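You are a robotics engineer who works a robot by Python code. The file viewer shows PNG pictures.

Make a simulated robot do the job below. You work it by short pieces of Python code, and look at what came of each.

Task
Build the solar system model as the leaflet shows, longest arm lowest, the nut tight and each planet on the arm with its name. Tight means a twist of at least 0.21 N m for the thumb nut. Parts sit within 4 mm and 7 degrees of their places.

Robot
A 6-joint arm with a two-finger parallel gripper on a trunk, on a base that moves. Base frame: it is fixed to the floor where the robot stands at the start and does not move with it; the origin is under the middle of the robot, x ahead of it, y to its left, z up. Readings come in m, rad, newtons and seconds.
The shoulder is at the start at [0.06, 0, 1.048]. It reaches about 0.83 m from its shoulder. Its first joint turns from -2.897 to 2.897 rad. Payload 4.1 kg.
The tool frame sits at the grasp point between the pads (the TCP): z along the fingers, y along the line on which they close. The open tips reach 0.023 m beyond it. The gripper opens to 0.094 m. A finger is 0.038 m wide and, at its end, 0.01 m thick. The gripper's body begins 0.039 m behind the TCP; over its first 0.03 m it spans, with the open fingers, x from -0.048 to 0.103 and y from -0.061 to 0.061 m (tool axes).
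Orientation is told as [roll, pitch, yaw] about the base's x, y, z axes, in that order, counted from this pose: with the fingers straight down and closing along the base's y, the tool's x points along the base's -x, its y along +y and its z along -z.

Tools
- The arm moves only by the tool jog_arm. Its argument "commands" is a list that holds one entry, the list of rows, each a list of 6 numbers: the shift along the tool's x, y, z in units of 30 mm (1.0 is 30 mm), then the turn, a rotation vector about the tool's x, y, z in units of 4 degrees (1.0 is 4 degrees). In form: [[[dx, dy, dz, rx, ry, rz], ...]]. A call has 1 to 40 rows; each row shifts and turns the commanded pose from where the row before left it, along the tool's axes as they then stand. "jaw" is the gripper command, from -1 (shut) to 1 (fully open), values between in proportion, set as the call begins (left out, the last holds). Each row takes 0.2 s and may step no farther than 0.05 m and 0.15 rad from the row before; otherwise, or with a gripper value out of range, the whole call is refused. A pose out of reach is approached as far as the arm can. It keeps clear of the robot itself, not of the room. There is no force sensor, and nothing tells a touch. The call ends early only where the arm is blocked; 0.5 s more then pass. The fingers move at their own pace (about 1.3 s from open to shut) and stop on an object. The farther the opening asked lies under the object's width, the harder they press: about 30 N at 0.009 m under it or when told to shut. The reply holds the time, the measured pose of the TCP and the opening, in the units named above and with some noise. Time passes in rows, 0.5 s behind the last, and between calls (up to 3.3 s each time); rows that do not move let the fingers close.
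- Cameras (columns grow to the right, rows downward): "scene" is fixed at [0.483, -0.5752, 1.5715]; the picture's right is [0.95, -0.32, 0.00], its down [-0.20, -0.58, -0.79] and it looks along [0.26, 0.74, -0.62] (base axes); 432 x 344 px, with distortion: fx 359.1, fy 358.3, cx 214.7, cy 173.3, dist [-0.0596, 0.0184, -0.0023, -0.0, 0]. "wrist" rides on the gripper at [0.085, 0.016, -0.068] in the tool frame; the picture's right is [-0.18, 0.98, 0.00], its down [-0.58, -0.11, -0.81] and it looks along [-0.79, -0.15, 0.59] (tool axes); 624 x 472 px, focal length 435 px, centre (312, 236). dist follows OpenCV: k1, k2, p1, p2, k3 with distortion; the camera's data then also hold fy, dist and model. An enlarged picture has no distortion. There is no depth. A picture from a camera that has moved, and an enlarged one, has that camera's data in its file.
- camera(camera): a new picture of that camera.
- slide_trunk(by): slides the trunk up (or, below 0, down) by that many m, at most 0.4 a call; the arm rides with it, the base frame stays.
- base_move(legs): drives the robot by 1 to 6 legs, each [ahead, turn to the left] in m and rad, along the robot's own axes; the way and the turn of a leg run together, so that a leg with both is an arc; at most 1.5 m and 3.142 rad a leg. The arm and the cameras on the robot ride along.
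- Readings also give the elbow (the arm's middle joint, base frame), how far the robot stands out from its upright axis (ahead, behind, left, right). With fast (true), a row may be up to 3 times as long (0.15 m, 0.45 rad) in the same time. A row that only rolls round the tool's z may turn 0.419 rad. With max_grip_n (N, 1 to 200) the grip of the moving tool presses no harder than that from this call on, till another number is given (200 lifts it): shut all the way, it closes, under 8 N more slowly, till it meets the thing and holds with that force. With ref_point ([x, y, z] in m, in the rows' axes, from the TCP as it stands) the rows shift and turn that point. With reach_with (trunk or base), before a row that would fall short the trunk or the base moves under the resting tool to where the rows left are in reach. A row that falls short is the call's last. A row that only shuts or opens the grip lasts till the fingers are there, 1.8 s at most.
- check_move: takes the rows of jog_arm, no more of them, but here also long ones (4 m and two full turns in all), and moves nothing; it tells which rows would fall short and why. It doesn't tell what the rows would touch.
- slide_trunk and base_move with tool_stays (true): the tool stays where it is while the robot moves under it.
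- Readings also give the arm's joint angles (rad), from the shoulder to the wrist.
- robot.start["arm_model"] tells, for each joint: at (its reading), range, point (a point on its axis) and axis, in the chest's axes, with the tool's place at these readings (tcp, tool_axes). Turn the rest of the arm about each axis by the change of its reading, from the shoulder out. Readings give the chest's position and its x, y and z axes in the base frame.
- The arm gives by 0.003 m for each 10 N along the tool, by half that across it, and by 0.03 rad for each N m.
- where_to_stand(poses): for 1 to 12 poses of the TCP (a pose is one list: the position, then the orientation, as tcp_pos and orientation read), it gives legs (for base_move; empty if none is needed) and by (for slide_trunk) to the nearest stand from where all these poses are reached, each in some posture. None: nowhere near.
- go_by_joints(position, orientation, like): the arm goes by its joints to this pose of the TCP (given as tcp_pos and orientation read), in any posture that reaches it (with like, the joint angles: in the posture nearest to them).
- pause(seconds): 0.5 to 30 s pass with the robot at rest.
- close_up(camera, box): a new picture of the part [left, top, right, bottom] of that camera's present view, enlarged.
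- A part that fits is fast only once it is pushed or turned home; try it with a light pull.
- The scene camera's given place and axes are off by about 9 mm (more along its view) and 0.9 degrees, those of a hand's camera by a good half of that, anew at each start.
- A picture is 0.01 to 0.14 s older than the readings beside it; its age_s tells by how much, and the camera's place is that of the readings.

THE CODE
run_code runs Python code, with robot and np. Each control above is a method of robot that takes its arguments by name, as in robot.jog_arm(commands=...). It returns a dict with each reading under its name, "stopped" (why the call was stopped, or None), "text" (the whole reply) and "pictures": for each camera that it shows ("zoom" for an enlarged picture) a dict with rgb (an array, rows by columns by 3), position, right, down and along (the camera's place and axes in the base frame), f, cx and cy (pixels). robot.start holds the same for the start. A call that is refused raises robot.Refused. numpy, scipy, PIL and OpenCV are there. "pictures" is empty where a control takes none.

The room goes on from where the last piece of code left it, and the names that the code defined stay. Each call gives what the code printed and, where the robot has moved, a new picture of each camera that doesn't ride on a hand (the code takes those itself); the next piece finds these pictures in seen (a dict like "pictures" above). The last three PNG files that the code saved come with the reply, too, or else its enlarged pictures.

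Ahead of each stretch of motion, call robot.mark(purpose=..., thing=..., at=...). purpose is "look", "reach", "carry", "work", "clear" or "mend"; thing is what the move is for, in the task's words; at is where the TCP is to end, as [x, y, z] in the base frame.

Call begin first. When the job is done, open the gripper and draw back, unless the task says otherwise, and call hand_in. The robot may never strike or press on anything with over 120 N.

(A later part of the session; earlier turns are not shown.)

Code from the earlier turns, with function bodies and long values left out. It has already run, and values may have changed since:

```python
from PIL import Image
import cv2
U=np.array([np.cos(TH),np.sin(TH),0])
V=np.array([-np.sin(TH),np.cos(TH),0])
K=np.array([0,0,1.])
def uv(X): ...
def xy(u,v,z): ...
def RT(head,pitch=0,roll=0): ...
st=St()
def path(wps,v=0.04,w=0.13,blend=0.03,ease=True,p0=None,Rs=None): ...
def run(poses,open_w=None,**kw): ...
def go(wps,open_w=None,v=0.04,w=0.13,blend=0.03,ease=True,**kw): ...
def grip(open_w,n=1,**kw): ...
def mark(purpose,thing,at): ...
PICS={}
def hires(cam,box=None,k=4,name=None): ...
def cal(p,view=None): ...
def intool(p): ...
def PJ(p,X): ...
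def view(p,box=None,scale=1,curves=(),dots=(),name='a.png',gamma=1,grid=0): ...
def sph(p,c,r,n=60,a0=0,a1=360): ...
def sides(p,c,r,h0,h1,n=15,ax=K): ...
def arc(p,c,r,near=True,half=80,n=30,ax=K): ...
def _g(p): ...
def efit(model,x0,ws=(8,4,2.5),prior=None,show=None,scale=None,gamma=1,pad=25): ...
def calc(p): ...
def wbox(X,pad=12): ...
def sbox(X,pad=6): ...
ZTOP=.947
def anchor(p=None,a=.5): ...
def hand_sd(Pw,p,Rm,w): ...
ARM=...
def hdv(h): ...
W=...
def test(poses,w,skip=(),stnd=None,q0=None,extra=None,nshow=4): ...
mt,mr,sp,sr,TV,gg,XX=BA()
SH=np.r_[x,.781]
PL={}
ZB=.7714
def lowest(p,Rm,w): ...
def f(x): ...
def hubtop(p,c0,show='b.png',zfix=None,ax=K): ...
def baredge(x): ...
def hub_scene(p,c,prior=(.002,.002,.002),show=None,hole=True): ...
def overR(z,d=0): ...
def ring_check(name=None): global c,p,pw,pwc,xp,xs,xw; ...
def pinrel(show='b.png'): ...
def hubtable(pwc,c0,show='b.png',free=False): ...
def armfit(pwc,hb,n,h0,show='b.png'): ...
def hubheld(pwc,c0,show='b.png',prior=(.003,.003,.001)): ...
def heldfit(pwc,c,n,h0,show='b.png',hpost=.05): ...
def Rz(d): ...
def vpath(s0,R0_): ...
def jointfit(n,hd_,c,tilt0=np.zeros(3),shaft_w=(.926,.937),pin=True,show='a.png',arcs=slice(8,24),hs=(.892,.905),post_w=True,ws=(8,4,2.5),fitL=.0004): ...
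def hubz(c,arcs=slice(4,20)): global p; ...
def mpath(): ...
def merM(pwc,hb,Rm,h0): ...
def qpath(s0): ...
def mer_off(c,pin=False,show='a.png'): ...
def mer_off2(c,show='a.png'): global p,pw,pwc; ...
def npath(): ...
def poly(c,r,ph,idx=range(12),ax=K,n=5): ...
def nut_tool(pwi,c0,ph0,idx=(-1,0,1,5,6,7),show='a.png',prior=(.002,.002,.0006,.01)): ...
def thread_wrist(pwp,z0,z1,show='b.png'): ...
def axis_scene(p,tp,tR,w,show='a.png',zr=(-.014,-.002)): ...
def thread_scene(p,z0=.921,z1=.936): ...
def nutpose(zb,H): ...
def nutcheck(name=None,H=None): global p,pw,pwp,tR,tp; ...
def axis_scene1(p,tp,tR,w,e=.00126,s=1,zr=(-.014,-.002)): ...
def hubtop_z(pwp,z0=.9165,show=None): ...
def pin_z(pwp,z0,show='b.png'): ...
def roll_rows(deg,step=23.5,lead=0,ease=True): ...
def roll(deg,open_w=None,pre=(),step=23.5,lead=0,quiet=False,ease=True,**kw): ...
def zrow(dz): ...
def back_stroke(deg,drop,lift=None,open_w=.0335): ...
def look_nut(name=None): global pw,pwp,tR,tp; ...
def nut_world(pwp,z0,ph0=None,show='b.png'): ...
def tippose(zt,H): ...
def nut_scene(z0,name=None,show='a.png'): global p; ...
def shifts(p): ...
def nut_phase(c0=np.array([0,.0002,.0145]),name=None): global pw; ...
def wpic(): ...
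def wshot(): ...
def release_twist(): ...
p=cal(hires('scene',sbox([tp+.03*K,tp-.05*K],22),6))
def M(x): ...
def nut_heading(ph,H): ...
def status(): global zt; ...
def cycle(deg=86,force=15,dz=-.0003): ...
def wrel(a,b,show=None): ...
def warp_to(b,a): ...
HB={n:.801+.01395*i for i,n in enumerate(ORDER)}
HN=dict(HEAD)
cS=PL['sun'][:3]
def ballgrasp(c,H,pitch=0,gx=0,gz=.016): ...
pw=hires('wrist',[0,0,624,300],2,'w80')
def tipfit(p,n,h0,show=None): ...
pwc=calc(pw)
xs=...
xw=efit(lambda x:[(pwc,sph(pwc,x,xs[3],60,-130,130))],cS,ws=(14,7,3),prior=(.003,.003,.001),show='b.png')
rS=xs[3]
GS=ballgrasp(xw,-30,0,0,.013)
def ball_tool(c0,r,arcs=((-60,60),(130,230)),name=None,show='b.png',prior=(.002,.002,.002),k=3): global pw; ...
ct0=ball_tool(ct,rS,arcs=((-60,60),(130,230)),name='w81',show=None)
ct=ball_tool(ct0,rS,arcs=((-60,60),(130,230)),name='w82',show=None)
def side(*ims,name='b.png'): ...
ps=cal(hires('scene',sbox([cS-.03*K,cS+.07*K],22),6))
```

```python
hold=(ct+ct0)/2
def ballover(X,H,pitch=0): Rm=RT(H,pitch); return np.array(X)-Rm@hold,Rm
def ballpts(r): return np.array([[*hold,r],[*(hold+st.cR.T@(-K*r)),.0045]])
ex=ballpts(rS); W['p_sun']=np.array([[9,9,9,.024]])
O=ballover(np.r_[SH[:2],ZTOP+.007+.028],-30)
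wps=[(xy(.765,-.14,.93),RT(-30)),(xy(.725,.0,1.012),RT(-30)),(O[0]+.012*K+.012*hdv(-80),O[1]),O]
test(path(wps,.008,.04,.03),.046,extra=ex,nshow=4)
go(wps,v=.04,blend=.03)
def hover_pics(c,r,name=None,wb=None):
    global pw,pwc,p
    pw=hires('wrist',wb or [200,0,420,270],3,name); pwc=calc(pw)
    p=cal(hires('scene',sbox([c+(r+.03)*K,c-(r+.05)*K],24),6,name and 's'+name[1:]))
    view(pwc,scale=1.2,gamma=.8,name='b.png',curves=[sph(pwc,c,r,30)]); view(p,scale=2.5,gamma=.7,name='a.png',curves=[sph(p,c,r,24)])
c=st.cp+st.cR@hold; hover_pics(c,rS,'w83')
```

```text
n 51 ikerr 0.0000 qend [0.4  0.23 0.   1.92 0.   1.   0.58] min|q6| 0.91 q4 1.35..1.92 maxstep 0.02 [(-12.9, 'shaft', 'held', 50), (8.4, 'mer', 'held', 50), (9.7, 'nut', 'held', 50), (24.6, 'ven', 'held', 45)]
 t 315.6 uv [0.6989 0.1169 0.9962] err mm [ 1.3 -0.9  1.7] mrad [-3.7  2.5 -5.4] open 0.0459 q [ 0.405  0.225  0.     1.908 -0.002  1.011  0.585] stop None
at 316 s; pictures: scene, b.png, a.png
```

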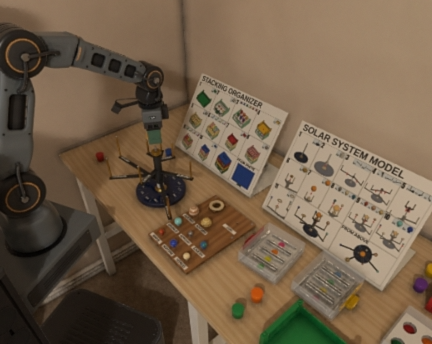

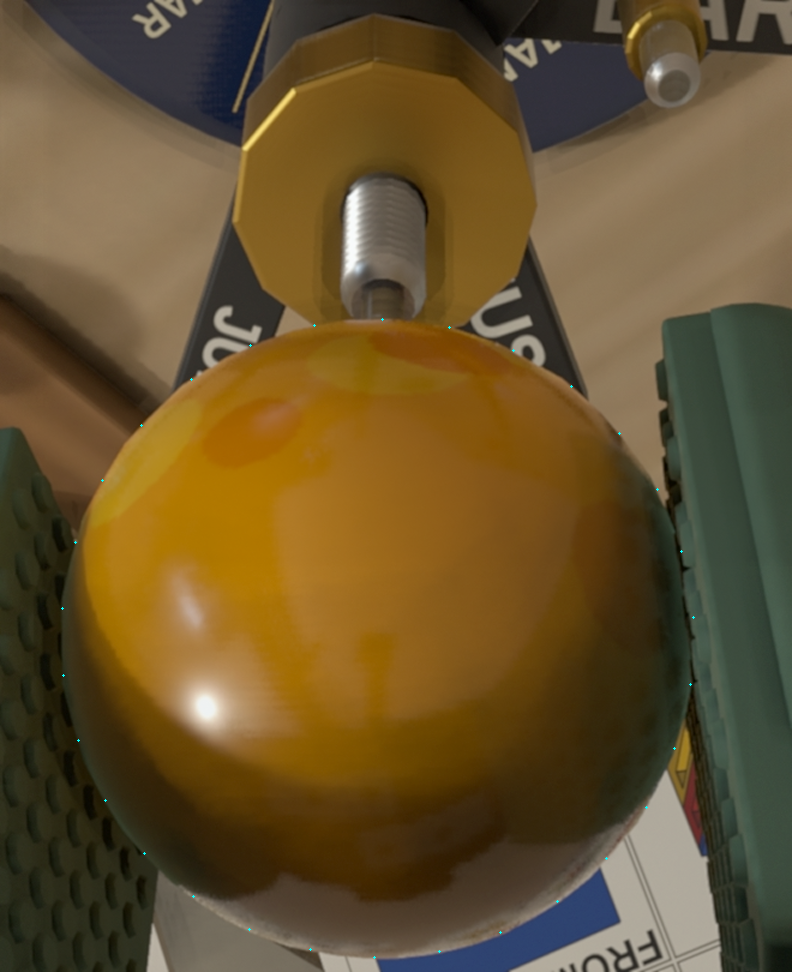

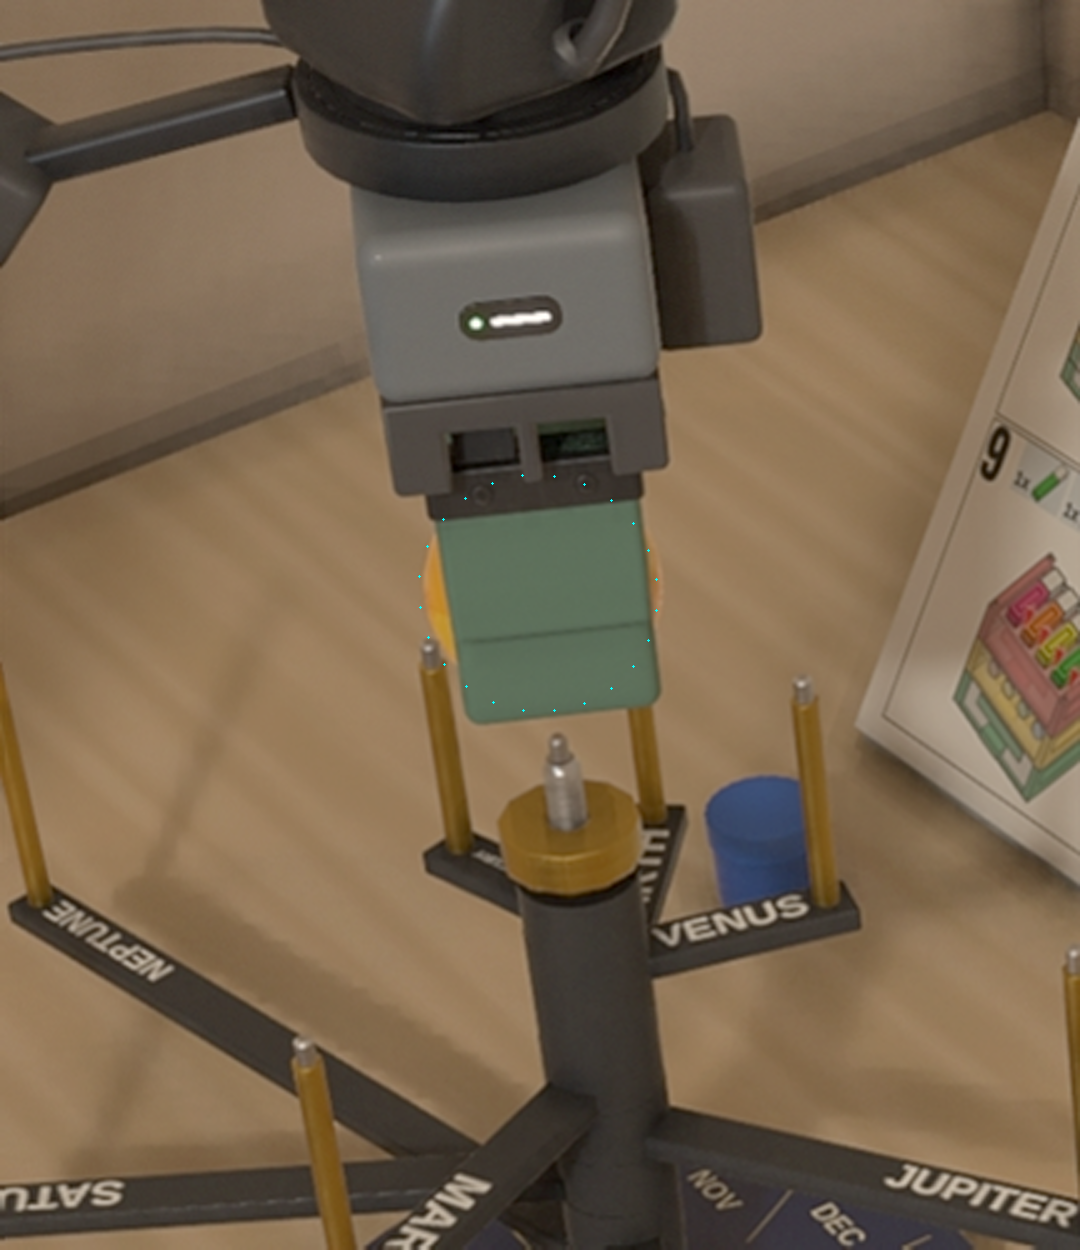

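```python
ct=ball_tool(hold,rS,arcs=((-60,60),(130,230)),show=None,prior=(.001,.001,.001)); print('in tool',ct*1e3)
s0=thread_scene(p,.929,.937)
def M(x):
    d=x[:3]; S=np.r_[SH[:2],0]+s0*hdv(-30); cc_=st.cp+st.cR@hold+d
    m=[(p,sph(p,cc_,rS,14,72,108)),(p,sph(p,cc_,rS,14,252,285))]
    m+=[(pwc,s_) for s_ in sides(pwc,S-d,.0039,.929,.937,14)]+[(pwc,arc(pwc,S-d+.9264*K,.0043,True,70,12))]
    m+=[(pwc,e_) for e_ in poly(S-d+.9264*K,.015,6.2,[-4,-3,-2,0,1,2])]
    return m
x=efit(M,[0,0,0],ws=(10,5,3,2),prior=(.003,.003,.003),show='a.png',gamma=.7); print(uv(x)*1e3,efit.med)
offS=st.cp+st.cR@hold+x-(SH+s0*hdv(-30)); print('sun off',uv(offS)*1e3,'centre z',(st.cp+st.cR@hold+x)[2])
```

```text
in tool [ 0.7456  0.3186 12.2447]
[ 0.674  -0.8313  1.1487] 0.6604027198388356
sun off [  0.7313  -0.8644 202.1487] centre z 0.9831487469756036
at 316 s; pictures: a.png
```

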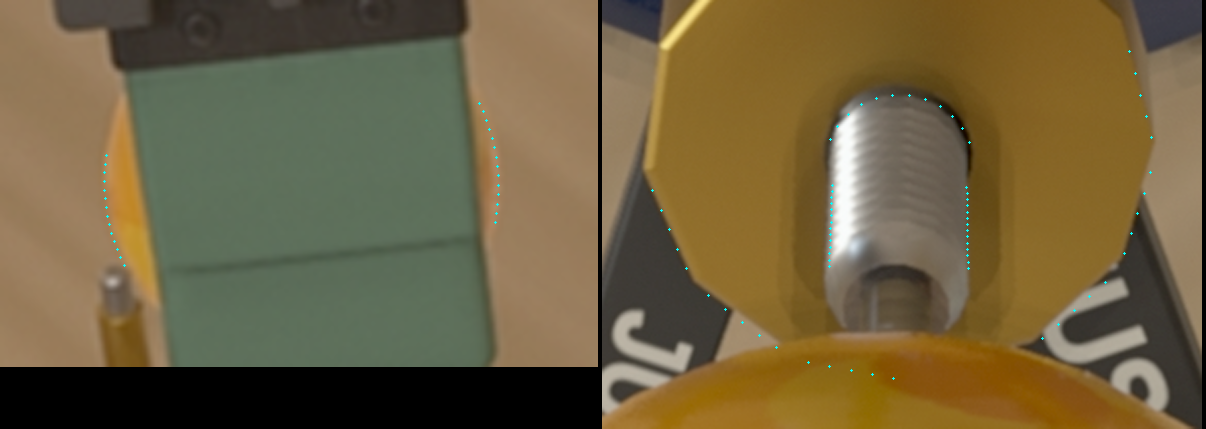

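```python
st.cp=st.cp+x
def sunfit(show='a.png'):
    global pw,pwc,p
    c=st.cp+st.cR@hold
    pw=hires('wrist',[240,0,396,118],4); pwc=calc(pw); p=cal(hires('scene',sbox([c+.05*K,c-.07*K],24),6))
    def M(x):
        d=x[:3]; S=np.r_[SH[:2],0]+s0*hdv(-30); cc_=c+d
        m=[(p,sph(p,cc_,rS,14,72,105)),(p,sph(p,cc_,rS,14,255,285)),(p,np.linspace(st.cp+d+st.cR@[-.012,-.0335,.023],st.cp+d+st.cR@[.012,-.0335,.023],10)+x[3]*K)]
        m+=[(pwc,s_) for s_ in sides(pwc,S-d,.0039,.927,.932,10)]
        m+=[(pwc,e_) for e_ in poly(S-d+.9174*K,.015,6.2,[4,5,6])]+[(pwc,e_) for e_ in poly(S-d+.9264*K,.015,6.2,[-4,2])]
        return m
    x=efit(M,[0,0,0,0],ws=(10,5,3,2),prior=(.003,.003,.003,.003),show=show,gamma=.7)
    off=c+x[:3]-(SH+s0*hdv(-30)); print('hand err',uv(x[:3])*1e3,'off',uv(off)[:2]*1e3,'centre z %.4f'%(c+x[:3])[2],'tips z %.4f'%(st.cp[2]+x[2]+x[3]-.023)); return x[:3]
TS=np.r_[SH[:2],0]+s0*hdv(-30)
go([ballover(TS+.979*K,-30),ballover(TS+.9765*K,-30)],v=.003,blend=.001)
x=sunfit()
```

```text
t 316.7 uv [0.6993 0.1178 0.9883] err mm [ 1.8 -0.  -0.7] mrad [-2.   0.3 -5.4] open 0.0459 q [ 0.4    0.236  0.     1.918 -0.002  0.99   0.59 ] stop None
hand err [ 0.2272 -0.0547  0.3096] off [ 0.2272 -0.0547] centre z 0.9768 tips z 0.9678
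at 317 s; pictures: scene, a.png
```

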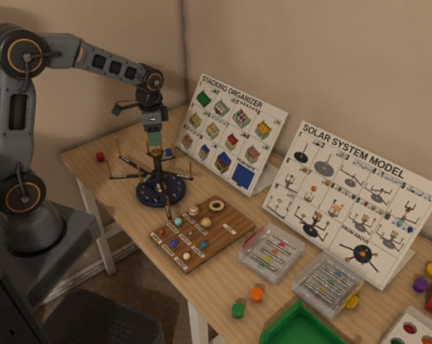

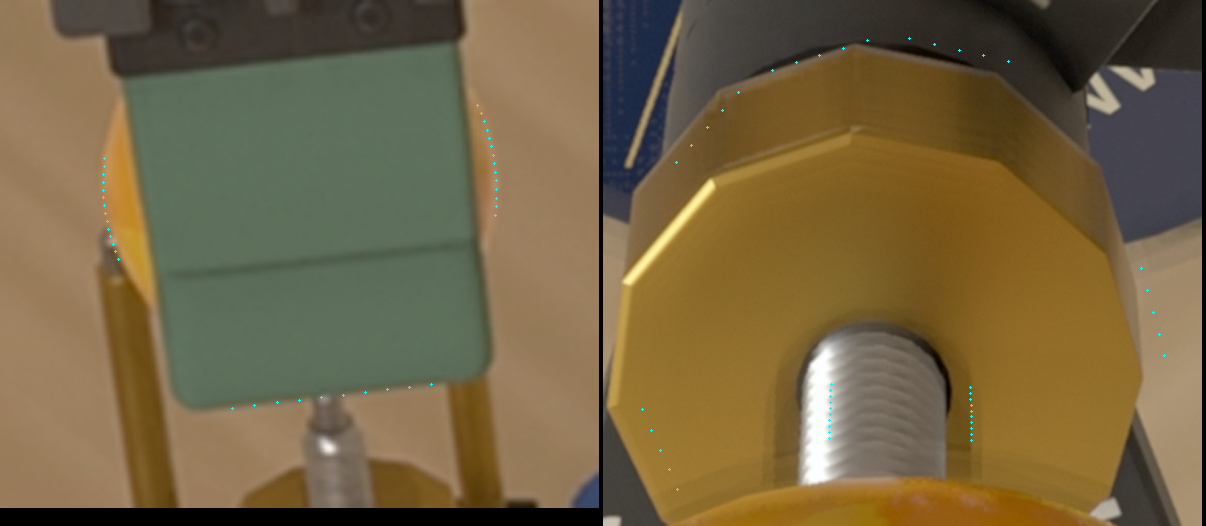

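```python
def escore(): return sum(e[2].sum() for e in efit.E)/sum(len(e[2]) for e in efit.E)/(.4+efit.med)
def gscore(M,x):
    s=0
    for p_,C in M(x):
        px=PJ(p_,C); t=np.gradient(px,axis=0); t/=np.linalg.norm(t,axis=1)[:,None]+1e-9; n=np.stack([-t[:,1],t[:,0]],1); im=_g(p_); h=1.2 if p_['cam']=='scene' else 2.5
        f=lambda Q:cv2.remap(im,(Q[:,0]-.5).astype('f4')[:,None],(Q[:,1]-.5).astype('f4')[:,None],cv2.INTER_LINEAR,borderMode=cv2.BORDER_REPLICATE)[:,0]
        s+=np.sqrt(np.linalg.norm(f(px+h*n)-f(px-h*n),axis=1)).sum()
    return s
def mfit(M,x0,dirs,prior,show=None,rng=.003,step=.0002,ws=(5,3,2),gamma=.7,pad=25):
    "coarse search along the given directions, then edge fit"
    x=np.array(x0,float)
    for it in range(2):
        for d in dirs:
            ts=np.arange(-rng,rng+1e-9,step)/(1+2*it); sc=[gscore(M,x+t*np.array(d))*(1-.03*(t/rng)**2) for t in ts]; x=x+ts[int(np.argmax(sc))]*np.array(d)
    return efit(M,x,ws=ws,prior=prior,show=show,gamma=gamma,pad=pad)
def sunM(x):
    c=st.cp+st.cR@hold; d=x[:3]; S=TS; cc_=c+d
    m=[(p,sph(p,cc_,rS,14,72,105)),(p,sph(p,cc_,rS,14,255,285))]
    m+=[(pwc,s_) for s_ in sides(pwc,S-d,.0039,.927,.931,14)]
    m+=[(pwc,e_) for e_ in poly(S-d+.9174*K,.015,6.2,[4,5,6])]+[(pwc,e_) for e_ in poly(S-d+.9264*K,.015,6.2,[-4,2,7,8])]
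    return m
def sunfit2(show='a.png'):
    x=mfit(sunM,[0,0,0],[hdv(55),K,hdv(-30)],(.003,.003,.003),show); c=st.cp+st.cR@hold+x
    print('hand err',uv(x)*1e3,'off',uv(c-TS)[:2]*1e3,'centre z %.4f'%c[2],efit.med); return x
x=sunfit2()
```

```text
hand err [ 1.354   0.8777 -1.095 ] off [1.354  0.8777] centre z 0.9754 0.460257833167537
at 317 s; pictures: a.png
```

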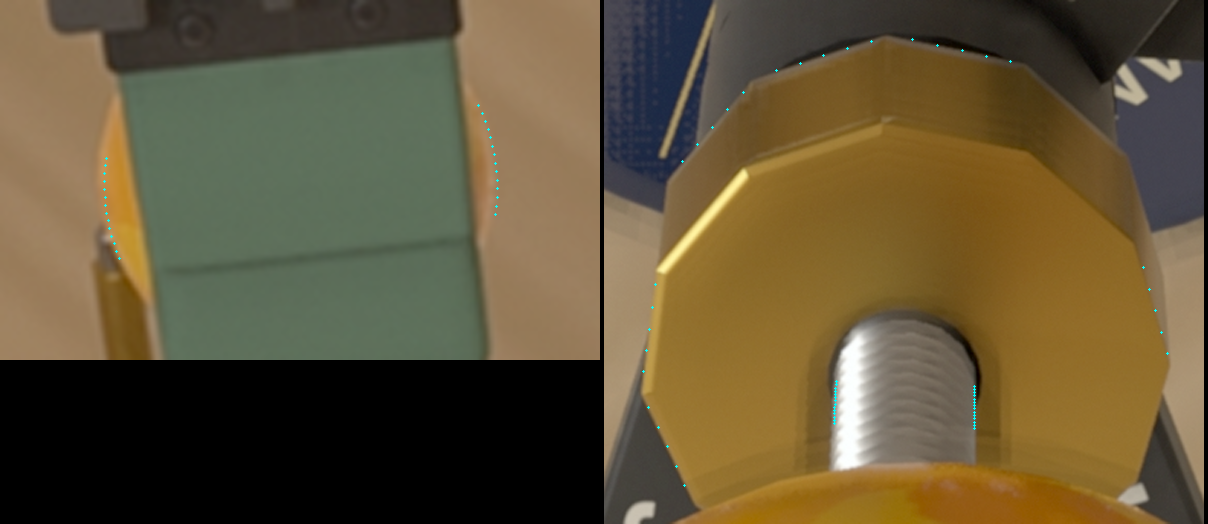

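```python
def sunfit3(show='a.png',new=True):
    global pw,pwc,p
    c=st.cp+st.cR@hold
    if new: pw=hires('wrist',[240,0,396,118],4); pwc=calc(pw); p=cal(hires('scene',sbox([c+.05*K,c-.07*K],24),6))
    ls=mfit(lambda x:[(p,sph(p,c+x[0]*hdv(-30)+x[1]*K,rS,14,72,105)),(p,sph(p,c+x[0]*hdv(-30)+x[1]*K,rS,14,255,285))],[0,0],[[1,0]],(.003,.0005))[0]+(c-TS)@hdv(-30)
    d=TS-pwc['position']; d[2]=0; d/=np.linalg.norm(d); l=np.cross(K,d)
    lw=(c-TS)@l-mfit(lambda x:[(pwc,s_) for s_ in sides(pwc,TS+x[0]*l,.0039,.927,.931,14)],[0],[[1]],(.003,),show,pad=120)[0]
    tz=mfit(lambda x:[(p,np.linspace(st.cp+st.cR@[-.012,-.0335,.023],st.cp+st.cR@[.012,-.0335,.023],10)+x[0]*K)],[0.001],[[1]],(.003,))[0]
    off=np.r_[np.linalg.solve(np.array([l[:2],hdv(-30)[:2]]),[lw,ls]),0]; print('off',uv(off)*1e3,'tips z %.4f'%(st.cp[2]-.023+tz-np.tan(np.radians(30))*(off@hdv(60))),'cmd %.4f'%(st.cp[2]-.023)); return off
off=sunfit3(new=False,show=None)
go([(st.cp-off,st.cR)],v=.0006,blend=0)
st.cp=st.cp+off
off=sunfit3()
```

```text
off [-0.4269  2.4814  0.    ] tips z 0.9667 cmd 0.9660
 t 318.0 uv [0.6979 0.1147 0.9892] err mm [-0.  -0.6  0.2] mrad [-2.   0.3 -5.4] open 0.0459 q [ 0.408  0.234  0.     1.918 -0.002  0.991  0.583] stop None
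off [ 1.1094 -1.7427  0.    ] tips z 0.9671 cmd 0.9660
at 318 s; pictures: scene, a.png
```

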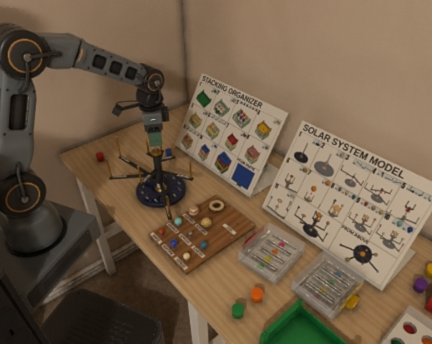

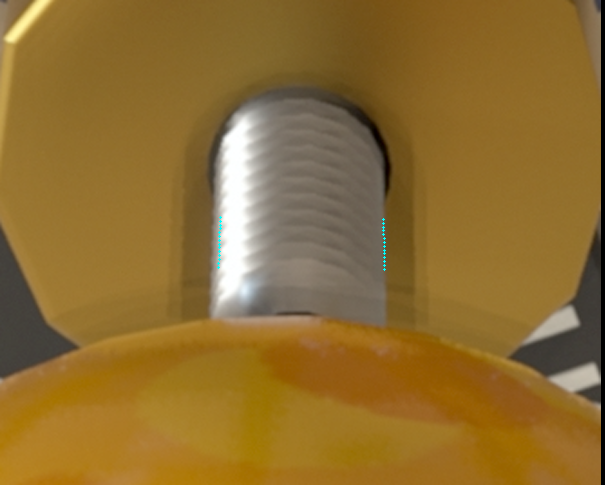

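```python
c=st.cp+st.cR@hold
for x0 in(0,.001,.002):
    x=efit(lambda x:[(p,sph(p,c+x[0]*hdv(-30)+x[1]*K,rS,14,72,105)),(p,sph(p,c+x[0]*hdv(-30)+x[1]*K,rS,14,255,285))],[x0,0],ws=(4,3,2),prior=(.003,.0005),show='b.png' if x0==.002 else None,gamma=.8); print(x*1e3,efit.med,(c-TS)@hdv(-30)*1e3)
d=TS-pwc['position']; d[2]=0; d/=np.linalg.norm(d); l=np.cross(K,d)
x2=mfit(lambda x:[(pwc,s_) for s_ in sides(pwc,TS+x[0]*l,x[1],.927,.931,14)]+[(pwc,arc(pwc,TS+x[0]*l+x[2]*K,.0043,True,100,24))],[0,.004,.9264],[[1,0,0],[0,0,1]],(.003,.0002,.002),'a.png',pad=80); print(x2*1e3,uv(l))
```

```text
[ 1.0024 -0.016 ] 0.3266896626014092 0.0
[ 1.8314 -0.032 ] 1.1024248788684627 0.0
[ 1.8439 -0.0348] 1.1274932374138915 0.0
[  0.5229   3.947  923.5641] [ 0.6721  0.7404 -0.    ]
at 318 s; pictures: b.png, a.png
```

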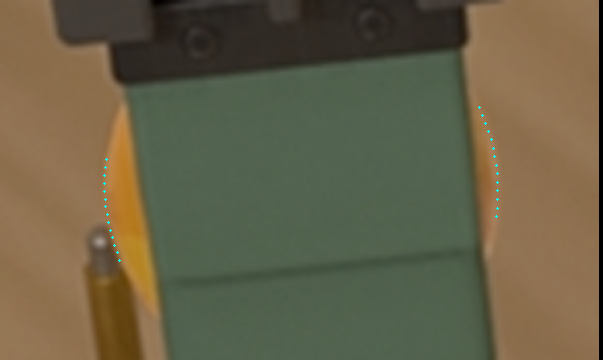

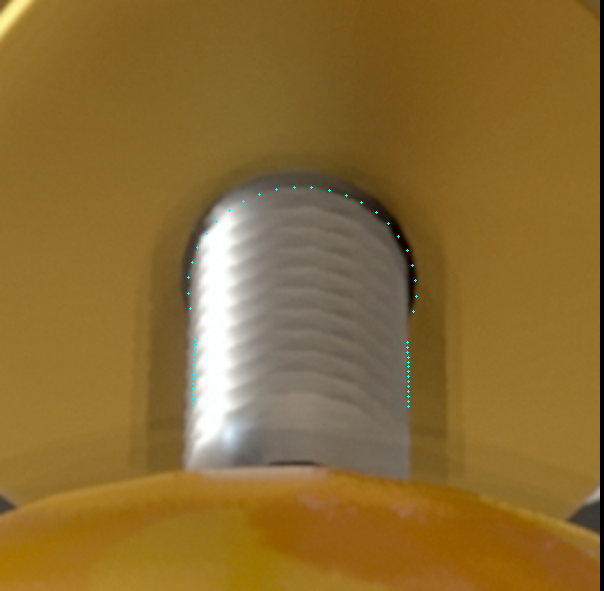

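```python
off=.00121*U-.00165*V
st.cp=st.cp+off
go([(st.cp-off*.85,st.cR)],v=.0007,blend=0)
st.cp=st.cp-off*.15
def sunfit4():
    global pw,pwc,p
    c=st.cp+st.cR@hold; l=hdv(-30)
    pw=hires('wrist',[240,0,396,118],4); pwc=calc(pw); p=cal(hires('scene',sbox([c+.05*K,c-.07*K],24),6))
    x=mfit(lambda x:[(p,np.linspace(st.cp+st.cR@[s*.0196,-.036,-.024],st.cp+st.cR@[s*.0196,-.036,0],20)+l*(x[0]-s*x[1])) for s in(1,-1)],[0,0],[[1,0]],(.003,.0005),'b.png',gamma=.8); ls=x[0]+(c-TS)@l; print(x*1e3)
    d=TS-pwc['position']; d[2]=0; d/=np.linalg.norm(d); l=np.cross(K,d)
    lw=(c-TS)@l+.0001-mfit(lambda x:[(pwc,s_) for s_ in sides(pwc,TS+x[0]*l,.00395,.927,.931,14)],[0],[[1]],(.003,),'a.png',pad=120)[0]
    off=np.r_[np.linalg.solve(np.array([l[:2],hdv(-30)[:2]]),[lw,ls]),0]; print('off',uv(off)*1e3); return off
off=sunfit4()
```

```text
t 319.1 uv [0.6963 0.1162 0.9884] err mm [-1.3 -1.4 -0.6] mrad [-2.   0.3 -5.4] open 0.0459 q [ 0.405  0.232  0.     1.92  -0.002  0.99   0.585] stop None
[1.2277 0.1759]
off [ 0.6944 -1.2526  0.    ]
at 319 s; pictures: scene, b.png, a.png
```

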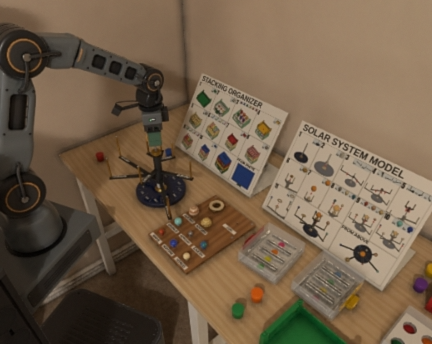

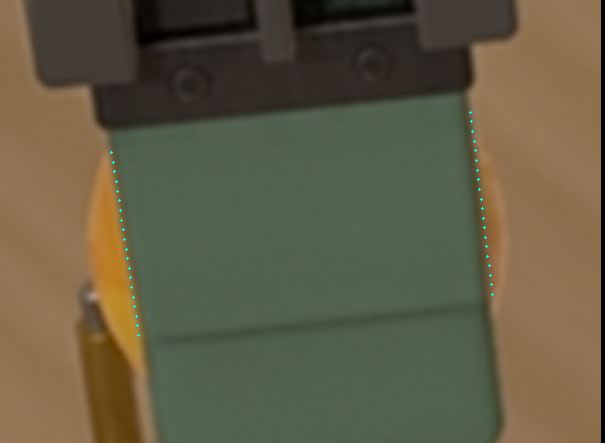

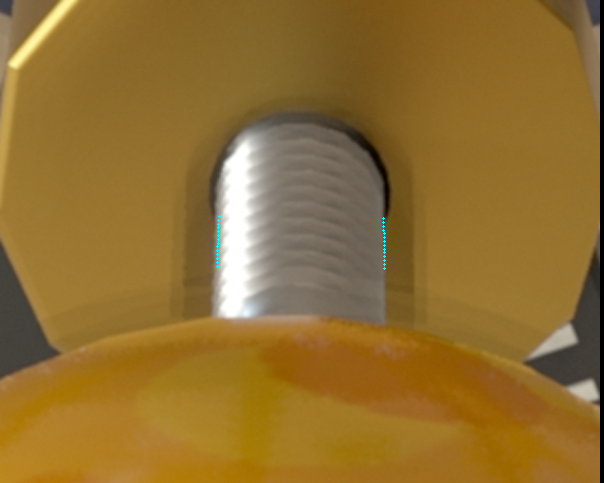

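```python
st.cp=st.cp+off
go([(st.cp-off*.9,st.cR)],v=.0007,blend=0)
st.cp=st.cp-off*.1
off=sunfit4()
```

```text
t 320.2 uv [0.6972 0.1185 0.9894] err mm [-0.4  0.8  0.4] mrad [-2.   0.3 -5.4] open 0.0459 q [ 0.401  0.234  0.     1.922 -0.002  0.99   0.588] stop None
[0.3448 0.1304]
off [0.5911 0.3341 0.    ]
at 320 s; pictures: scene, b.png, a.png
```

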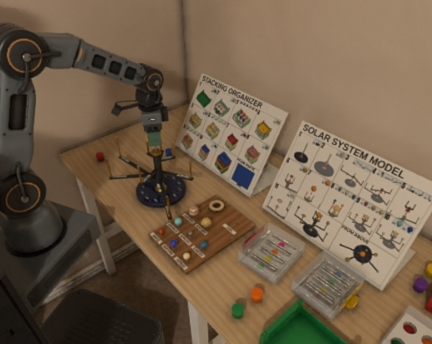

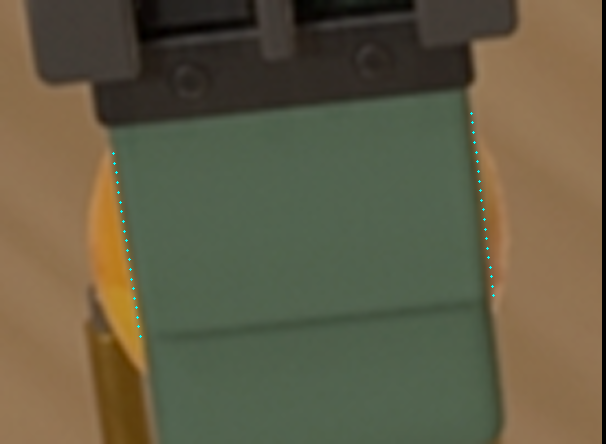

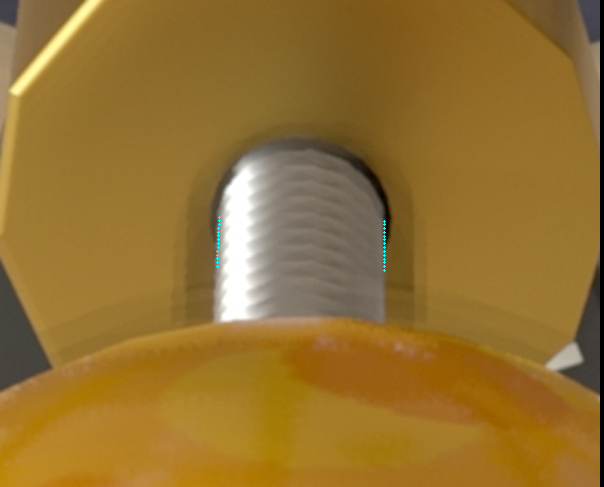

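```python
def tips_z(p,y=-.0335,guess=0.,show=None):
    return st.cp[2]-.023+mfit(lambda x:[(p,np.linspace(st.cp+st.cR@[-.012,y,.023],st.cp+st.cR@[.012,y,.023],16)+x[0]*K)],[guess],[[1]],(.004,),show,rng=.004)[0]
z0=tips_z(p,guess=.001); c0=st.cp[2]; print(z0)
go([(st.cp-.0045*K,st.cR)],v=.0015,blend=0)
off=sunfit4(); z1=tips_z(p,guess=.001); print('sank',(z0-z1)*1e3,'of',(c0-st.cp[2])*1e3)
```

```text
0.9672368170719795
 t 321.4 uv [0.697  0.1178 0.9833] err mm [-0.5 -0.  -1.2] mrad [-4.   0.5 -5.4] open 0.0459 q [ 0.403  0.241  0.     1.929 -0.002  0.974  0.588] stop None
[0.2064 0.1418]
off [0.2802 0.0725 0.    ]
sank 5.214581457688161 of 4.4999999999999485
at 321 s; pictures: scene, b.png, a.png
```

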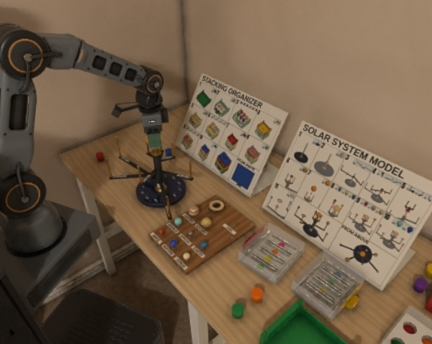

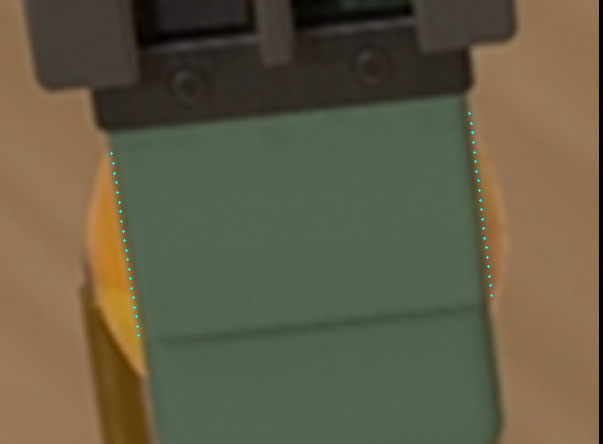

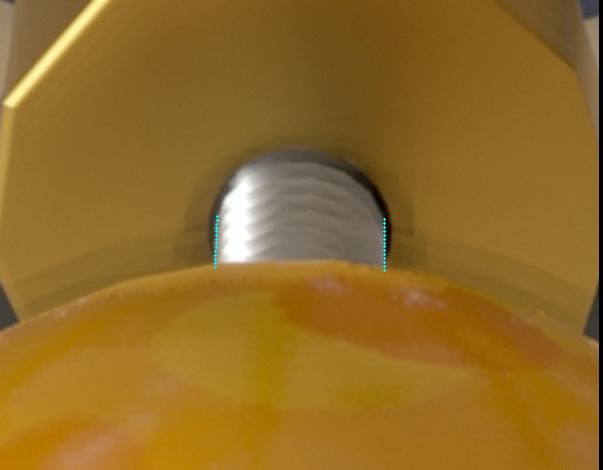

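```python
mark('work','Sun',st.cp-.002*K)
c1=st.cp[2]
go([(st.cp-.0055*K,st.cR)],v=.0015,blend=0)
def scene_at(c,r=.024): return cal(hires('scene',sbox([c+(r+.026)*K,c-(r+.046)*K],24),6))
p=scene_at(st.cp+st.cR@hold); z2=tips_z(p,guess=.003,show='a.png'); print('sank',(z1-z2)*1e3,'of',(c1-st.cp[2])*1e3)
ct2=ball_tool(hold,rS,arcs=((-60,60),(130,230)),prior=(.002,.002,.002)); print('in tool',ct2*1e3,ct*1e3)
```

```text
t 322.7 uv [0.6978 0.1178 0.9834] err mm [ 0.4 -0.1  4.4] mrad [-7.1 -0.  -5.4] open 0.0459 q [ 0.401  0.246  0.     1.927 -0.005  0.974  0.592] stop None
sank 1.5909263742216462 of 5.499999999999949
in tool [ 0.6705  0.238  12.2976] [ 0.7456  0.3186 12.2447]
at 323 s; pictures: scene, a.png, b.png
```

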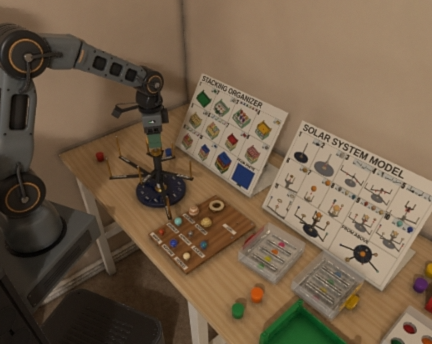

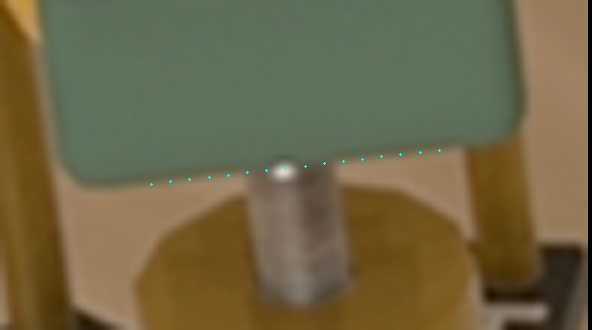

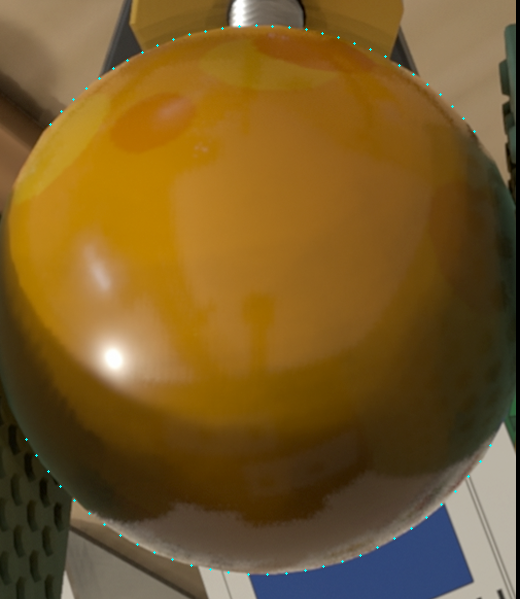

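```python
pw=hires('wrist',[240,0,396,140],4); pwc=calc(pw); c=st.cp+st.cR@hold; d0=TS-c; d0[2]=0
def nutM(x): 
    S=TS-d0-x[0]*K-x[2]*hdv(50)
    return [(pwc,e_) for e_ in poly(S+.9174*K,.015,x[1]*1e3,[4,5,6])]+[(pwc,e_) for e_ in poly(S+.9264*K,.015,x[1]*1e3,[-4,2,7,8])]+[(pwc,arc(pwc,S+.9264*K,.0043,True,60,12))]
x=mfit(nutM,[.003,.003,0],[[1,0,0],[0,3,0],[0,0,.3]],(.003,.01,.001),'a.png'); print(x*1e3,'sun centre z',c[2]+x[0])
```

```text
[ 3.417   7.437  -0.0998] sun centre z 0.9699169748159685
at 323 s; pictures: a.png
```

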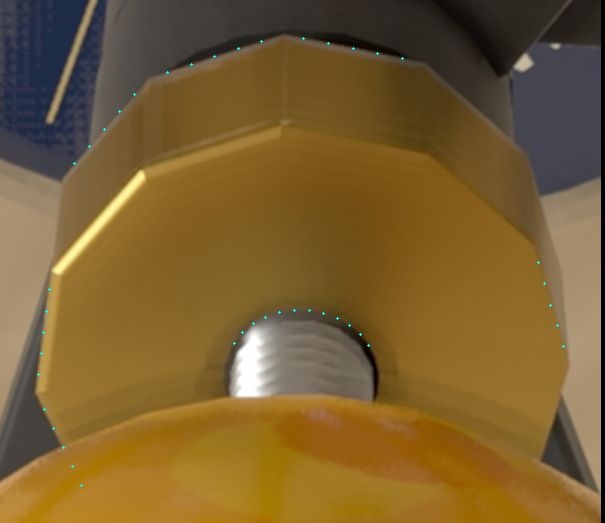

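```python
c2=st.cp[2]
go([(st.cp+.0055*K,st.cR)],v=.003,blend=0)
p=scene_at(st.cp+st.cR@hold); z3=tips_z(p,guess=-.0005); print('rose',(z3-z2)*1e3,'of',(st.cp[2]-c2)*1e3)
ct2=ball_tool(hold,rS,arcs=((-60,60),(130,230)),prior=(.002,.002,.002),show=None); print('in tool',ct2*1e3)
pw=hires('wrist',[240,0,396,140],4); pwc=calc(pw); c=st.cp+st.cR@hold
x=mfit(nutM,[-.001,.007,0],[[1,0,0],[0,0,.3]],(.003,.01,.001),'a.png'); print(x*1e3,'sun centre z',c[2]+x[0])
```

```text
t 323.7 uv [0.6977 0.1177 0.9835] err mm [ 0.2 -0.1 -1. ] mrad [-7.2 -1.  -5.4] open 0.0459 q [ 0.401  0.241  0.     1.932 -0.005  0.97   0.592] stop None
rose 0.07696044323313167 of 5.499999999999949
in tool [ 0.6503  0.2279 12.315 ]
[-2.0415  7.5334 -0.0957] sun centre z 0.9699584918602334
at 324 s; pictures: scene, a.png
```

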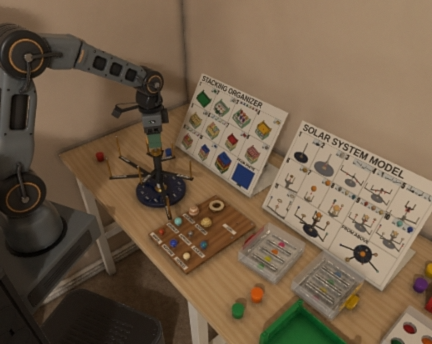

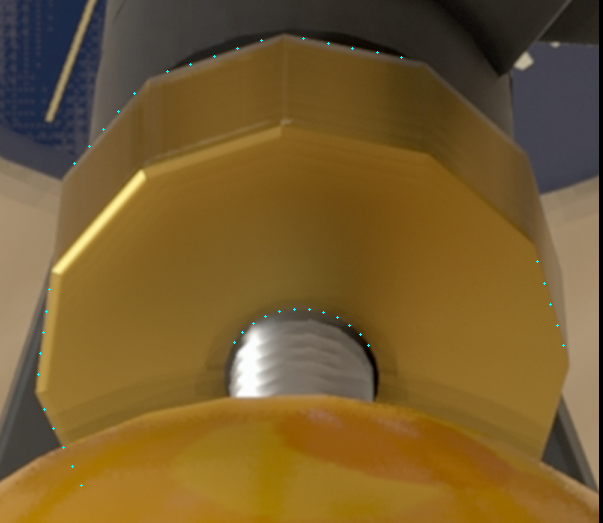

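```python
st.cp=st.cp+x[0]*K*0   # keep tracking the commanded pose
CSUN=np.r_[TS[:2],.9699]; W['p_sun']=np.array([[*CSUN,.024]])
RAD=dict(mer=.007,ven=.009,ear=.0093,mars=.0075,jup=.016,sat=.013,ura=.011,nep=.0105)
SEAT={n:np.r_[(SH+hdv(HN[n])*ARM[n][0])[:2],HB[n]+ARM[n][1]-.0055+RAD[n]+.004] for n in RAD}
def handclear(P,p_,Rm,w): return min((v-P[:,3]).min() for v in hand_sd(P[:,:3],p_,Rm,w).values())
def near(Wd,c,skip=()):
    P=np.vstack([v for k,v in Wd.items() if k not in skip]); return P[np.linalg.norm(P[:,:3]-c,axis=1)<.19]
def plan(n,placed,pitches=(-15,0,15),gxs=(-.012,-.006,0,.006,.012),gz=.0165,Hs=range(-180,180,10),top=4):
    r=RAD[n]; w=2*r+.008; Wd=dict(W)
    for m in placed: Wd['p_'+m]=np.array([[*SEAT[m],RAD[m]]])
    c0=PL[n][:3]; P0=near(Wd,c0,('p_'+n,)); P1=near(Wd,SEAT[n],('p_'+n,n)); out=[]
    for pt_ in pitches:
        for gx in gxs:
            a=[];b=[]
            for H in Hs:
                Rm=RT(H,pt_); o=Rm@[gx,0,gz]
                if lowest(c0-o,Rm,w)<ZB+.0015: continue
                a.append((round(min(handclear(P0,c0-o+k*K,Rm,w) for k in(0,.015))*1e3),H)); b.append((round(min(handclear(P1,SEAT[n]-o+k*K,Rm,w) for k in(0,.012))*1e3),H))
            if a: print(n,pt_,gx,'pick ok',[H for d,H in a if d>=8],'best',max(a),'| place ok',[H for d,H in b if d>=(4 if n=='mer' else 8)],'best',max(b))
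plan('mer',[],pitches=(0,12),gxs=(-.012,-.009))
plan('ven',['mer'],pitches=(0,),gxs=(-.008,0))
plan('ear',['mer','ven'],pitches=(0,),gxs=(-.008,0))
for n,pl in(('mars',['mer','ven','ear']),('jup',['mer','ven','ear','mars']),('sat',['mer','ven','ear','mars','jup']),('ura',['mer','ven','ear','mars','jup','sat']),('nep',['mer','ven','ear','mars','jup','sat','ura'])):
    plan(n,pl,pitches=(0,) if n not in('mars','ura') else (-15,0,15),gxs=(-.01,0,.01))
```

```text
mer 0 -0.012 pick ok [-180, -170, -160, -110, -100, -90, -80, -40, -30, 0, 10, 20, 30, 40, 50, 60, 70, 80, 90, 100, 110, 120, 160, 170] best (19, 90) | place ok [] best (3, -70)
mer 0 -0.009 pick ok [-180, -170, -160, -110, -100, -90, -80, -40, -30, 0, 10, 20, 30, 40, 50, 60, 70, 80, 90, 100, 110, 120, 160, 170] best (19, 90) | place ok [] best (0, -70)
ven 0 -0.008 pick ok [-180, -170, -160, -150, -140, -130, -120, -110, -80, -70, -60, -50, -40, -30, -20, -10, 0, 10, 20, 30, 40, 50, 60, 70, 80, 90, 100, 110, 120, 130, 140, 150, 160, 170] best (24, 90) | place ok [-180, -170, 130, 140, 150, 160, 170] best (19, 160)
ven 0 0 pick ok [-180, -170, -160, -150, -140, -130, -120, -110, -80, -70, -60, -50, -40, -30, -20, -10, 0, 10, 20, 30, 40, 50, 60, 70, 80, 90, 100, 110, 120, 130, 140, 150, 160, 170] best (24, 90) | place ok [-30, -20, -10, 150, 160, 170] best (11, 160)
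ear 0 -0.008 pick ok [-180, -170, -160, -150, -140, -130, -120, -110, -100, -90, -80, -50, -40, -30, -20, -10, 0, 10, 20, 30, 40, 50, 60, 70, 80, 90, 100, 110, 120, 130, 140, 150, 160, 170] best (47, 50) | place ok [-180, -170, -160, -150, -140, -130, -120, -110, -100, -90, -80, -70, -60, -50, -40, -30, -20, -10, 0, 10, 20, 30, 40, 50, 60, 70, 80, 90, 100, 110, 120, 130, 140, 150, 160, 170] best (26, -130)
ear 0 0 pick ok [-180, -170, -160, -150, -140, -130, -120, -110, -100, -90, -80, -50, -40, -30, -20, -10, 0, 10, 20, 30, 40, 50, 60, 70, 80, 90, 100, 110, 120, 130, 140, 150, 160, 170] best (47, 50) | place ok [-180, -170, -160, -150, -140, -130, -120, -110, -100, -90, -80, -70, -60, -50, -40, -30, -20, -10, 0, 10, 20, 30, 40, 50, 60, 70, 80, 90, 100, 110, 120, 130, 140, 150, 160, 170] best (26, 40)
mars -15 -0.01 pick ok [] best (1, -180) | place ok [-180, -170, -160, -150, -140, -130, -120, -110, -100, -90, -80, -70, -60, -50, -40, -30, -20, -10, 0, 10, 20, 30, 40, 50, 60, 70, 80, 90, 100, 110, 120, 130, 140, 150, 160, 170] best (39, -160)
mars 0 -0.01 pick ok [] best (-2, 40) | place ok [-180, -170, -160, -150, -140, -130, -120, -110, -100, -90, -80, -70, -60, -50, -40, -30, -20, -10, 0, 10, 20, 30, 40, 50, 60, 70, 80, 90, 100, 110, 120, 130, 140, 150, 160, 170] best (35, 60)
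mars 0 0 pick ok [] best (-11, 170) | place ok [-180, -170, -160, -150, -140, -130, -120, -110, -100, -90, -80, -70, -60, -50, -40, -30, -20, -10, 0, 10, 20, 30, 40, 50, 60, 70, 80, 90, 100, 110, 120, 130, 140, 150, 160, 170] best (33, -180)
mars 0 0.01 pick ok [] best (-1, 170) | place ok [-180, -170, -160, -150, -140, -130, -120, -110, -100, -90, -80, -70, -60, -50, -40, -30, -20, -10, 0, 10, 20, 30, 40, 50, 60, 70, 80, 90, 100, 110, 120, 130, 140, 150, 160, 170] best (40, 170)
mars 15 0.01 pick ok [] best (-3, -20) | place ok [-180, -120, -110, -100, -90, -80, -70, -60, -50, -40, -30, -20, -10, 0, 10, 20, 30, 40, 50, 60, 70, 80, 90, 100, 110, 120, 130, 140, 150, 160, 170] best (39, 20)
jup 0 -0.01 pick ok [-180, -170, -160, -90, -80, -70, -60, -40, -30, -20, -10, 70, 80, 90, 100, 160, 170] best (12, 90) | place ok [-180, -170, -160, -150, -140, -130, -120, -110, -100, -90, -80, -70, -60, -50, -40, -30, -20, -10, 0, 10, 20, 30, 40, 50, 60, 70, 80, 90, 100, 110, 120, 130, 140, 150, 160, 170] best (55, 90)
jup 0 0 pick ok [-180, -170, -160, -90, -80, -70, -60, -50, -20, -10, 50, 60, 70, 80, 90, 100, 110, 120, 130, 160, 170] best (12, 90) | place ok [-180, -170, -160, -150, -140, -130, -120, -110, -100, -90, -80, -70, -60, -50, -40, -30, -20, -10, 0, 10, 20, 30, 40, 50, 60, 70, 80, 90, 100, 110, 120, 130, 140, 150, 160, 170] best (49, -100)
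jup 0 0.01 pick ok [-180, -170, -160, -90, -80, -20, -10, 70, 80, 90, 100, 110, 120, 140, 150, 160, 170] best (12, 150) | place ok [-180, -170, -160, -150, -140, -130, -120, -110, -100, -90, -80, -70, -60, -50, -40, -30, -20, -10, 0, 10, 20, 30, 40, 50, 60, 70, 80, 90, 100, 110, 120, 130, 140, 150, 160, 170] best (52, -110)
sat 0 -0.01 pick ok [-180, -170, -160, -150, -140, -130, -120, -110, -100, -90, -80, -70, -60, -50, -40, -10, 0, 10, 20, 30, 40, 50, 60, 70, 80, 90, 100, 110, 120, 130, 140, 150, 160, 170] best (43, 50) | place ok [-180, -170, -160, -150, -140, -130, -120, -110, -100, -90, -80, -70, -60, -50, -40, -30, -20, -10, 0, 10, 20, 30, 40, 50, 60, 70, 80, 90, 100, 110, 120, 130, 140, 150, 160, 170] best (88, -20)
sat 0 0 pick ok [-180, -170, -160, -150, -140, -130, -120, -110, -100, -90, -80, -70, -60, -50, -40, 0, 10, 20, 30, 40, 50, 60, 70, 80, 90, 100, 110, 120, 130, 140, 150, 160, 170] best (43, 40) | place ok [-180, -170, -160, -150, -140, -130, -120, -110, -100, -90, -80, -70, -60, -50, -40, -30, -20, -10, 0, 10, 20, 30, 40, 50, 60, 70, 80, 90, 100, 110, 120, 130, 140, 150, 160, 170] best (81, -60)
sat 0 0.01 pick ok [-180, -170, -160, -150, -140, -130, -120, -110, -100, -90, -80, -70, -60, -50, -40, 0, 10, 20, 30, 40, 50, 60, 70, 80, 90, 100, 110, 120, 130, 140, 150, 160, 170] best (43, -130) | place ok [-180, -170, -160, -150, -140, -130, -120, -110, -100, -90, -80, -70, -60, -50, -40, -30, -20, -10, 0, 10, 20, 30, 40, 50, 60, 70, 80, 90, 100, 110, 120, 130, 140, 150, 160, 170] best (78, 60)
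ura -15 -0.01 pick ok [] best (-6, -40) | place ok [-180, -170, -160, -150, -140, -130, -120, -110, -100, -90, -80, -70, -60, -50, -40, -30, -20, -10, 0, 10, 20, 30, 40, 50, 60, 70, 80, 90, 100, 110, 120, 130, 140, 150, 160, 170] best (90, -110)
ura -15 0 pick ok [] best (-1, -30) | place ok [-180, -170, -160, -150, -140, -130, -120, -110, -100, -90, -80, -70, -60, -50, -40, -30, -20, -10, 0, 10, 20, 30, 40, 50, 60, 70, 80, 90, 100, 110, 120, 130, 140, 150, 160, 170] best (92, -100)
ura 0 -0.01 pick ok [] best (-9, 150) | place ok [-180, -170, -160, -150, -140, -130, -120, -110, -100, -90, -80, -70, -60, -50, -40, -30, -20, -10, 0, 10, 20, 30, 40, 50, 60, 70, 80, 90, 100, 110, 120, 130, 140, 150, 160, 170] best (99, 60)
ura 0 0 pick ok [] best (-13, 170) | place ok [-180, -170, -160, -150, -140, -130, -120, -110, -100, -90, -80, -70, -60, -50, -40, -30, -20, -10, 0, 10, 20, 30, 40, 50, 60, 70, 80, 90, 100, 110, 120, 130, 140, 150, 160, 170] best (92, 60)
ura 0 0.01 pick ok [] best (-9, 10) | place ok [-180, -170, -160, -150, -140, -130, -120, -110, -100, -90, -80, -70, -60, -50, -40, -30, -20, -10, 0, 10, 20, 30, 40, 50, 60, 70, 80, 90, 100, 110, 120, 130, 140, 150, 160, 170] best (87, 170)
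ura 15 0 pick ok [] best (-4, 140) | place ok [-180, -170, -160, -150, -140, -130, -120, -110, -100, -90, -80, -70, -60, -50, -40, -30, -20, -10, 0, 10, 20, 30, 40, 50, 60, 70, 80, 90, 100, 110, 120, 130, 140, 150, 160, 170] best (102, 70)
ura 15 0.01 pick ok [] best (-6, 140) | place ok [-180, -170, -160, -150, -140, -130, -120, -110, -100, -90, -80, -70, -60, -50, -40, -30, -20, -10, 0, 10, 20, 30, 40, 50, 60, 70, 80, 90, 100, 110, 120, 130, 140, 150, 160, 170] best (95, 70)
nep 0 -0.01 pick ok [-150, -140, -90, -50, -40, -30, -20, -10, 0, 10, 20, 30, 40, 50, 60, 70, 80, 90, 100, 110, 120, 130, 140, 150, 160, 170] best (26, 100) | place ok [-180, -170, -160, -150, -140, -130, -120, -110, -100, -90, -80, -70, -60, -50, -40, -30, -20, -10, 0, 10, 20, 30, 40, 50, 60, 70, 80, 90, 100, 110, 120, 130, 140, 150, 160, 170] best (111, -130)
nep 0 0 pick ok [-170, -160, -150, -140, -130, -80, -70, -50, -40, -30, -20, -10, 10, 20, 30, 40, 50, 60, 70, 80, 90, 100, 110, 130, 140, 150, 160, 170] best (18, -140) | place ok [-180, -170, -160, -150, -140, -130, -120, -110, -100, -90, -80, -70, -60, -50, -40, -30, -20, -10, 0, 10, 20, 30, 40, 50, 60, 70, 80, 90, 100, 110, 120, 130, 140, 150, 160, 170] best (103, -160)
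nep 0 0.01 pick ok [-180, -170, -160, -150, -140, -70, -60, -50, -40, -30, -20, -10, 30, 90, 130, 140, 150, 160, 170] best (27, -150) | place ok [-180, -170, -160, -150, -140, -130, -120, -110, -100, -90, -80, -70, -60, -50, -40, -30, -20, -10, 0, 10, 20, 30, 40, 50, 60, 70, 80, 90, 100, 110, 120, 130, 140, 150, 160, 170] best (107, 10)
at 324 s; pictures: none, as the robot has not moved
```

```python
def seq(wps,v=.04,w=.135,blend=.03,first=None):
    if first is None: return path(wps,v,w,blend)
    return [first]+path(wps,v,w,blend,p0=first[0],Rs=first[1])
n='mer'; Hp_,gx_,gz_=-80,-.012,.017
G=ballgrasp(PL[n][:3],Hp_,0,gx_,gz_); pre=(G[0]+.028*K,G[1])
c0,R_=st.cp.copy(),st.cR.copy(); up=c0+.04*K
wps=[(up+.012*K+.03*hdv(-85),RT(-38)),(xy(.675,-.07,.97),RT(-70)),(pre[0]+.05*K+.01*U,G[1]),pre]
ps_=path(wps,.04,.135,.03,p0=up,Rs=R_); q1=test(path(wps,.008,.04,.03,p0=up,Rs=R_),.04,nshow=5)
test(path([G],.005,.1,0,p0=pre[0],Rs=pre[1]),.022,skip=('p_'+n,),q0=q1)
```

```text
n 47 ikerr 0.0000 qend [ 0.98  0.55  0.    2.04 -0.    0.55  0.88] min|q6| 0.55 q4 1.86..2.04 maxstep 0.02 [(13.0, 'p_sun', 'finger', 4), (17.0, 'ura', 'flange', 46), (17.2, 'p_sat', 'finger', 46), (22.9, 'p_mer', 'finger', 46), (23.6, 'p_ura', 'finger', 46)]
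n 8 ikerr 0.0000 qend [ 0.98  0.63  0.    2.03 -0.    0.48  0.88] min|q6| 0.48 q4 2.03..2.04 maxstep 0.01 [(11.0, 'ura', 'flange', 3), (15.2, 'p_ura', 'finger', 7), (18.0, 'p_sat', 'finger', 6), (23.3, 'p_nep', 'finger', 7)]
at 324 s; pictures: none, as the robot has not moved
```

```python
mark('clear','Sun',up)
run([(c0,R_),(c0+.008*K,R_),(c0+.023*K,R_),(up,R_)],.056)
mark('reach','Mercury',G[0])
run(ps_,.024)
def ball_world(n,c0,r,name=None,k=4,show='b.png',zprior=.0006):
    global pw,pwc
    b=wbox([c0],435*r/np.linalg.norm(c0-st.cp-st.cR@mt)+16); pw=hires('wrist',b,k,name); anchor(pw,.4); pwc=calc(pw)
    d=c0-pwc['position']; d[2]=0; d/=np.linalg.norm(d)
    return mfit(lambda x:[(pwc,sph(pwc,x,r,50,-125,125))],c0,[np.cross(K,d),d],(.004,.004,zprior),show,rng=.005,ws=(8,4,2.5),gamma=.8,pad=50)
cw=ball_world(n,PL[n][:3],RAD[n]); print(uv(cw),uv(cw-PL[n][:3])*1e3)
p=cal(hires('scene',sbox([CSUN+.03*K,CSUN-.06*K],30),6,'s85')); view(p,scale=2.5,gamma=.7,curves=[sph(p,CSUN,.024,24)])
```

```text
t 325.4 uv [0.6965 0.1187 1.0245] err mm [-1.   0.9 -0. ] mrad [ 2.4 -4.4 -6.3] open 0.0561 q [0.401 0.183 0.    1.874 0.002 1.082 0.586] stop None
 t 328.1 uv [ 0.6356 -0.1043  0.8277] err mm [-2.3  0.1  0.2] mrad [ 1.4 -0.3 -1.7] open 0.0239 q [0.981 0.543 0.    2.053 0.    0.546 0.88 ] stop None
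[ 0.6403 -0.1188  0.7806] [ 0.3014 -2.5706 -1.9228]
at 328 s; pictures: scene, b.png, a.png
```

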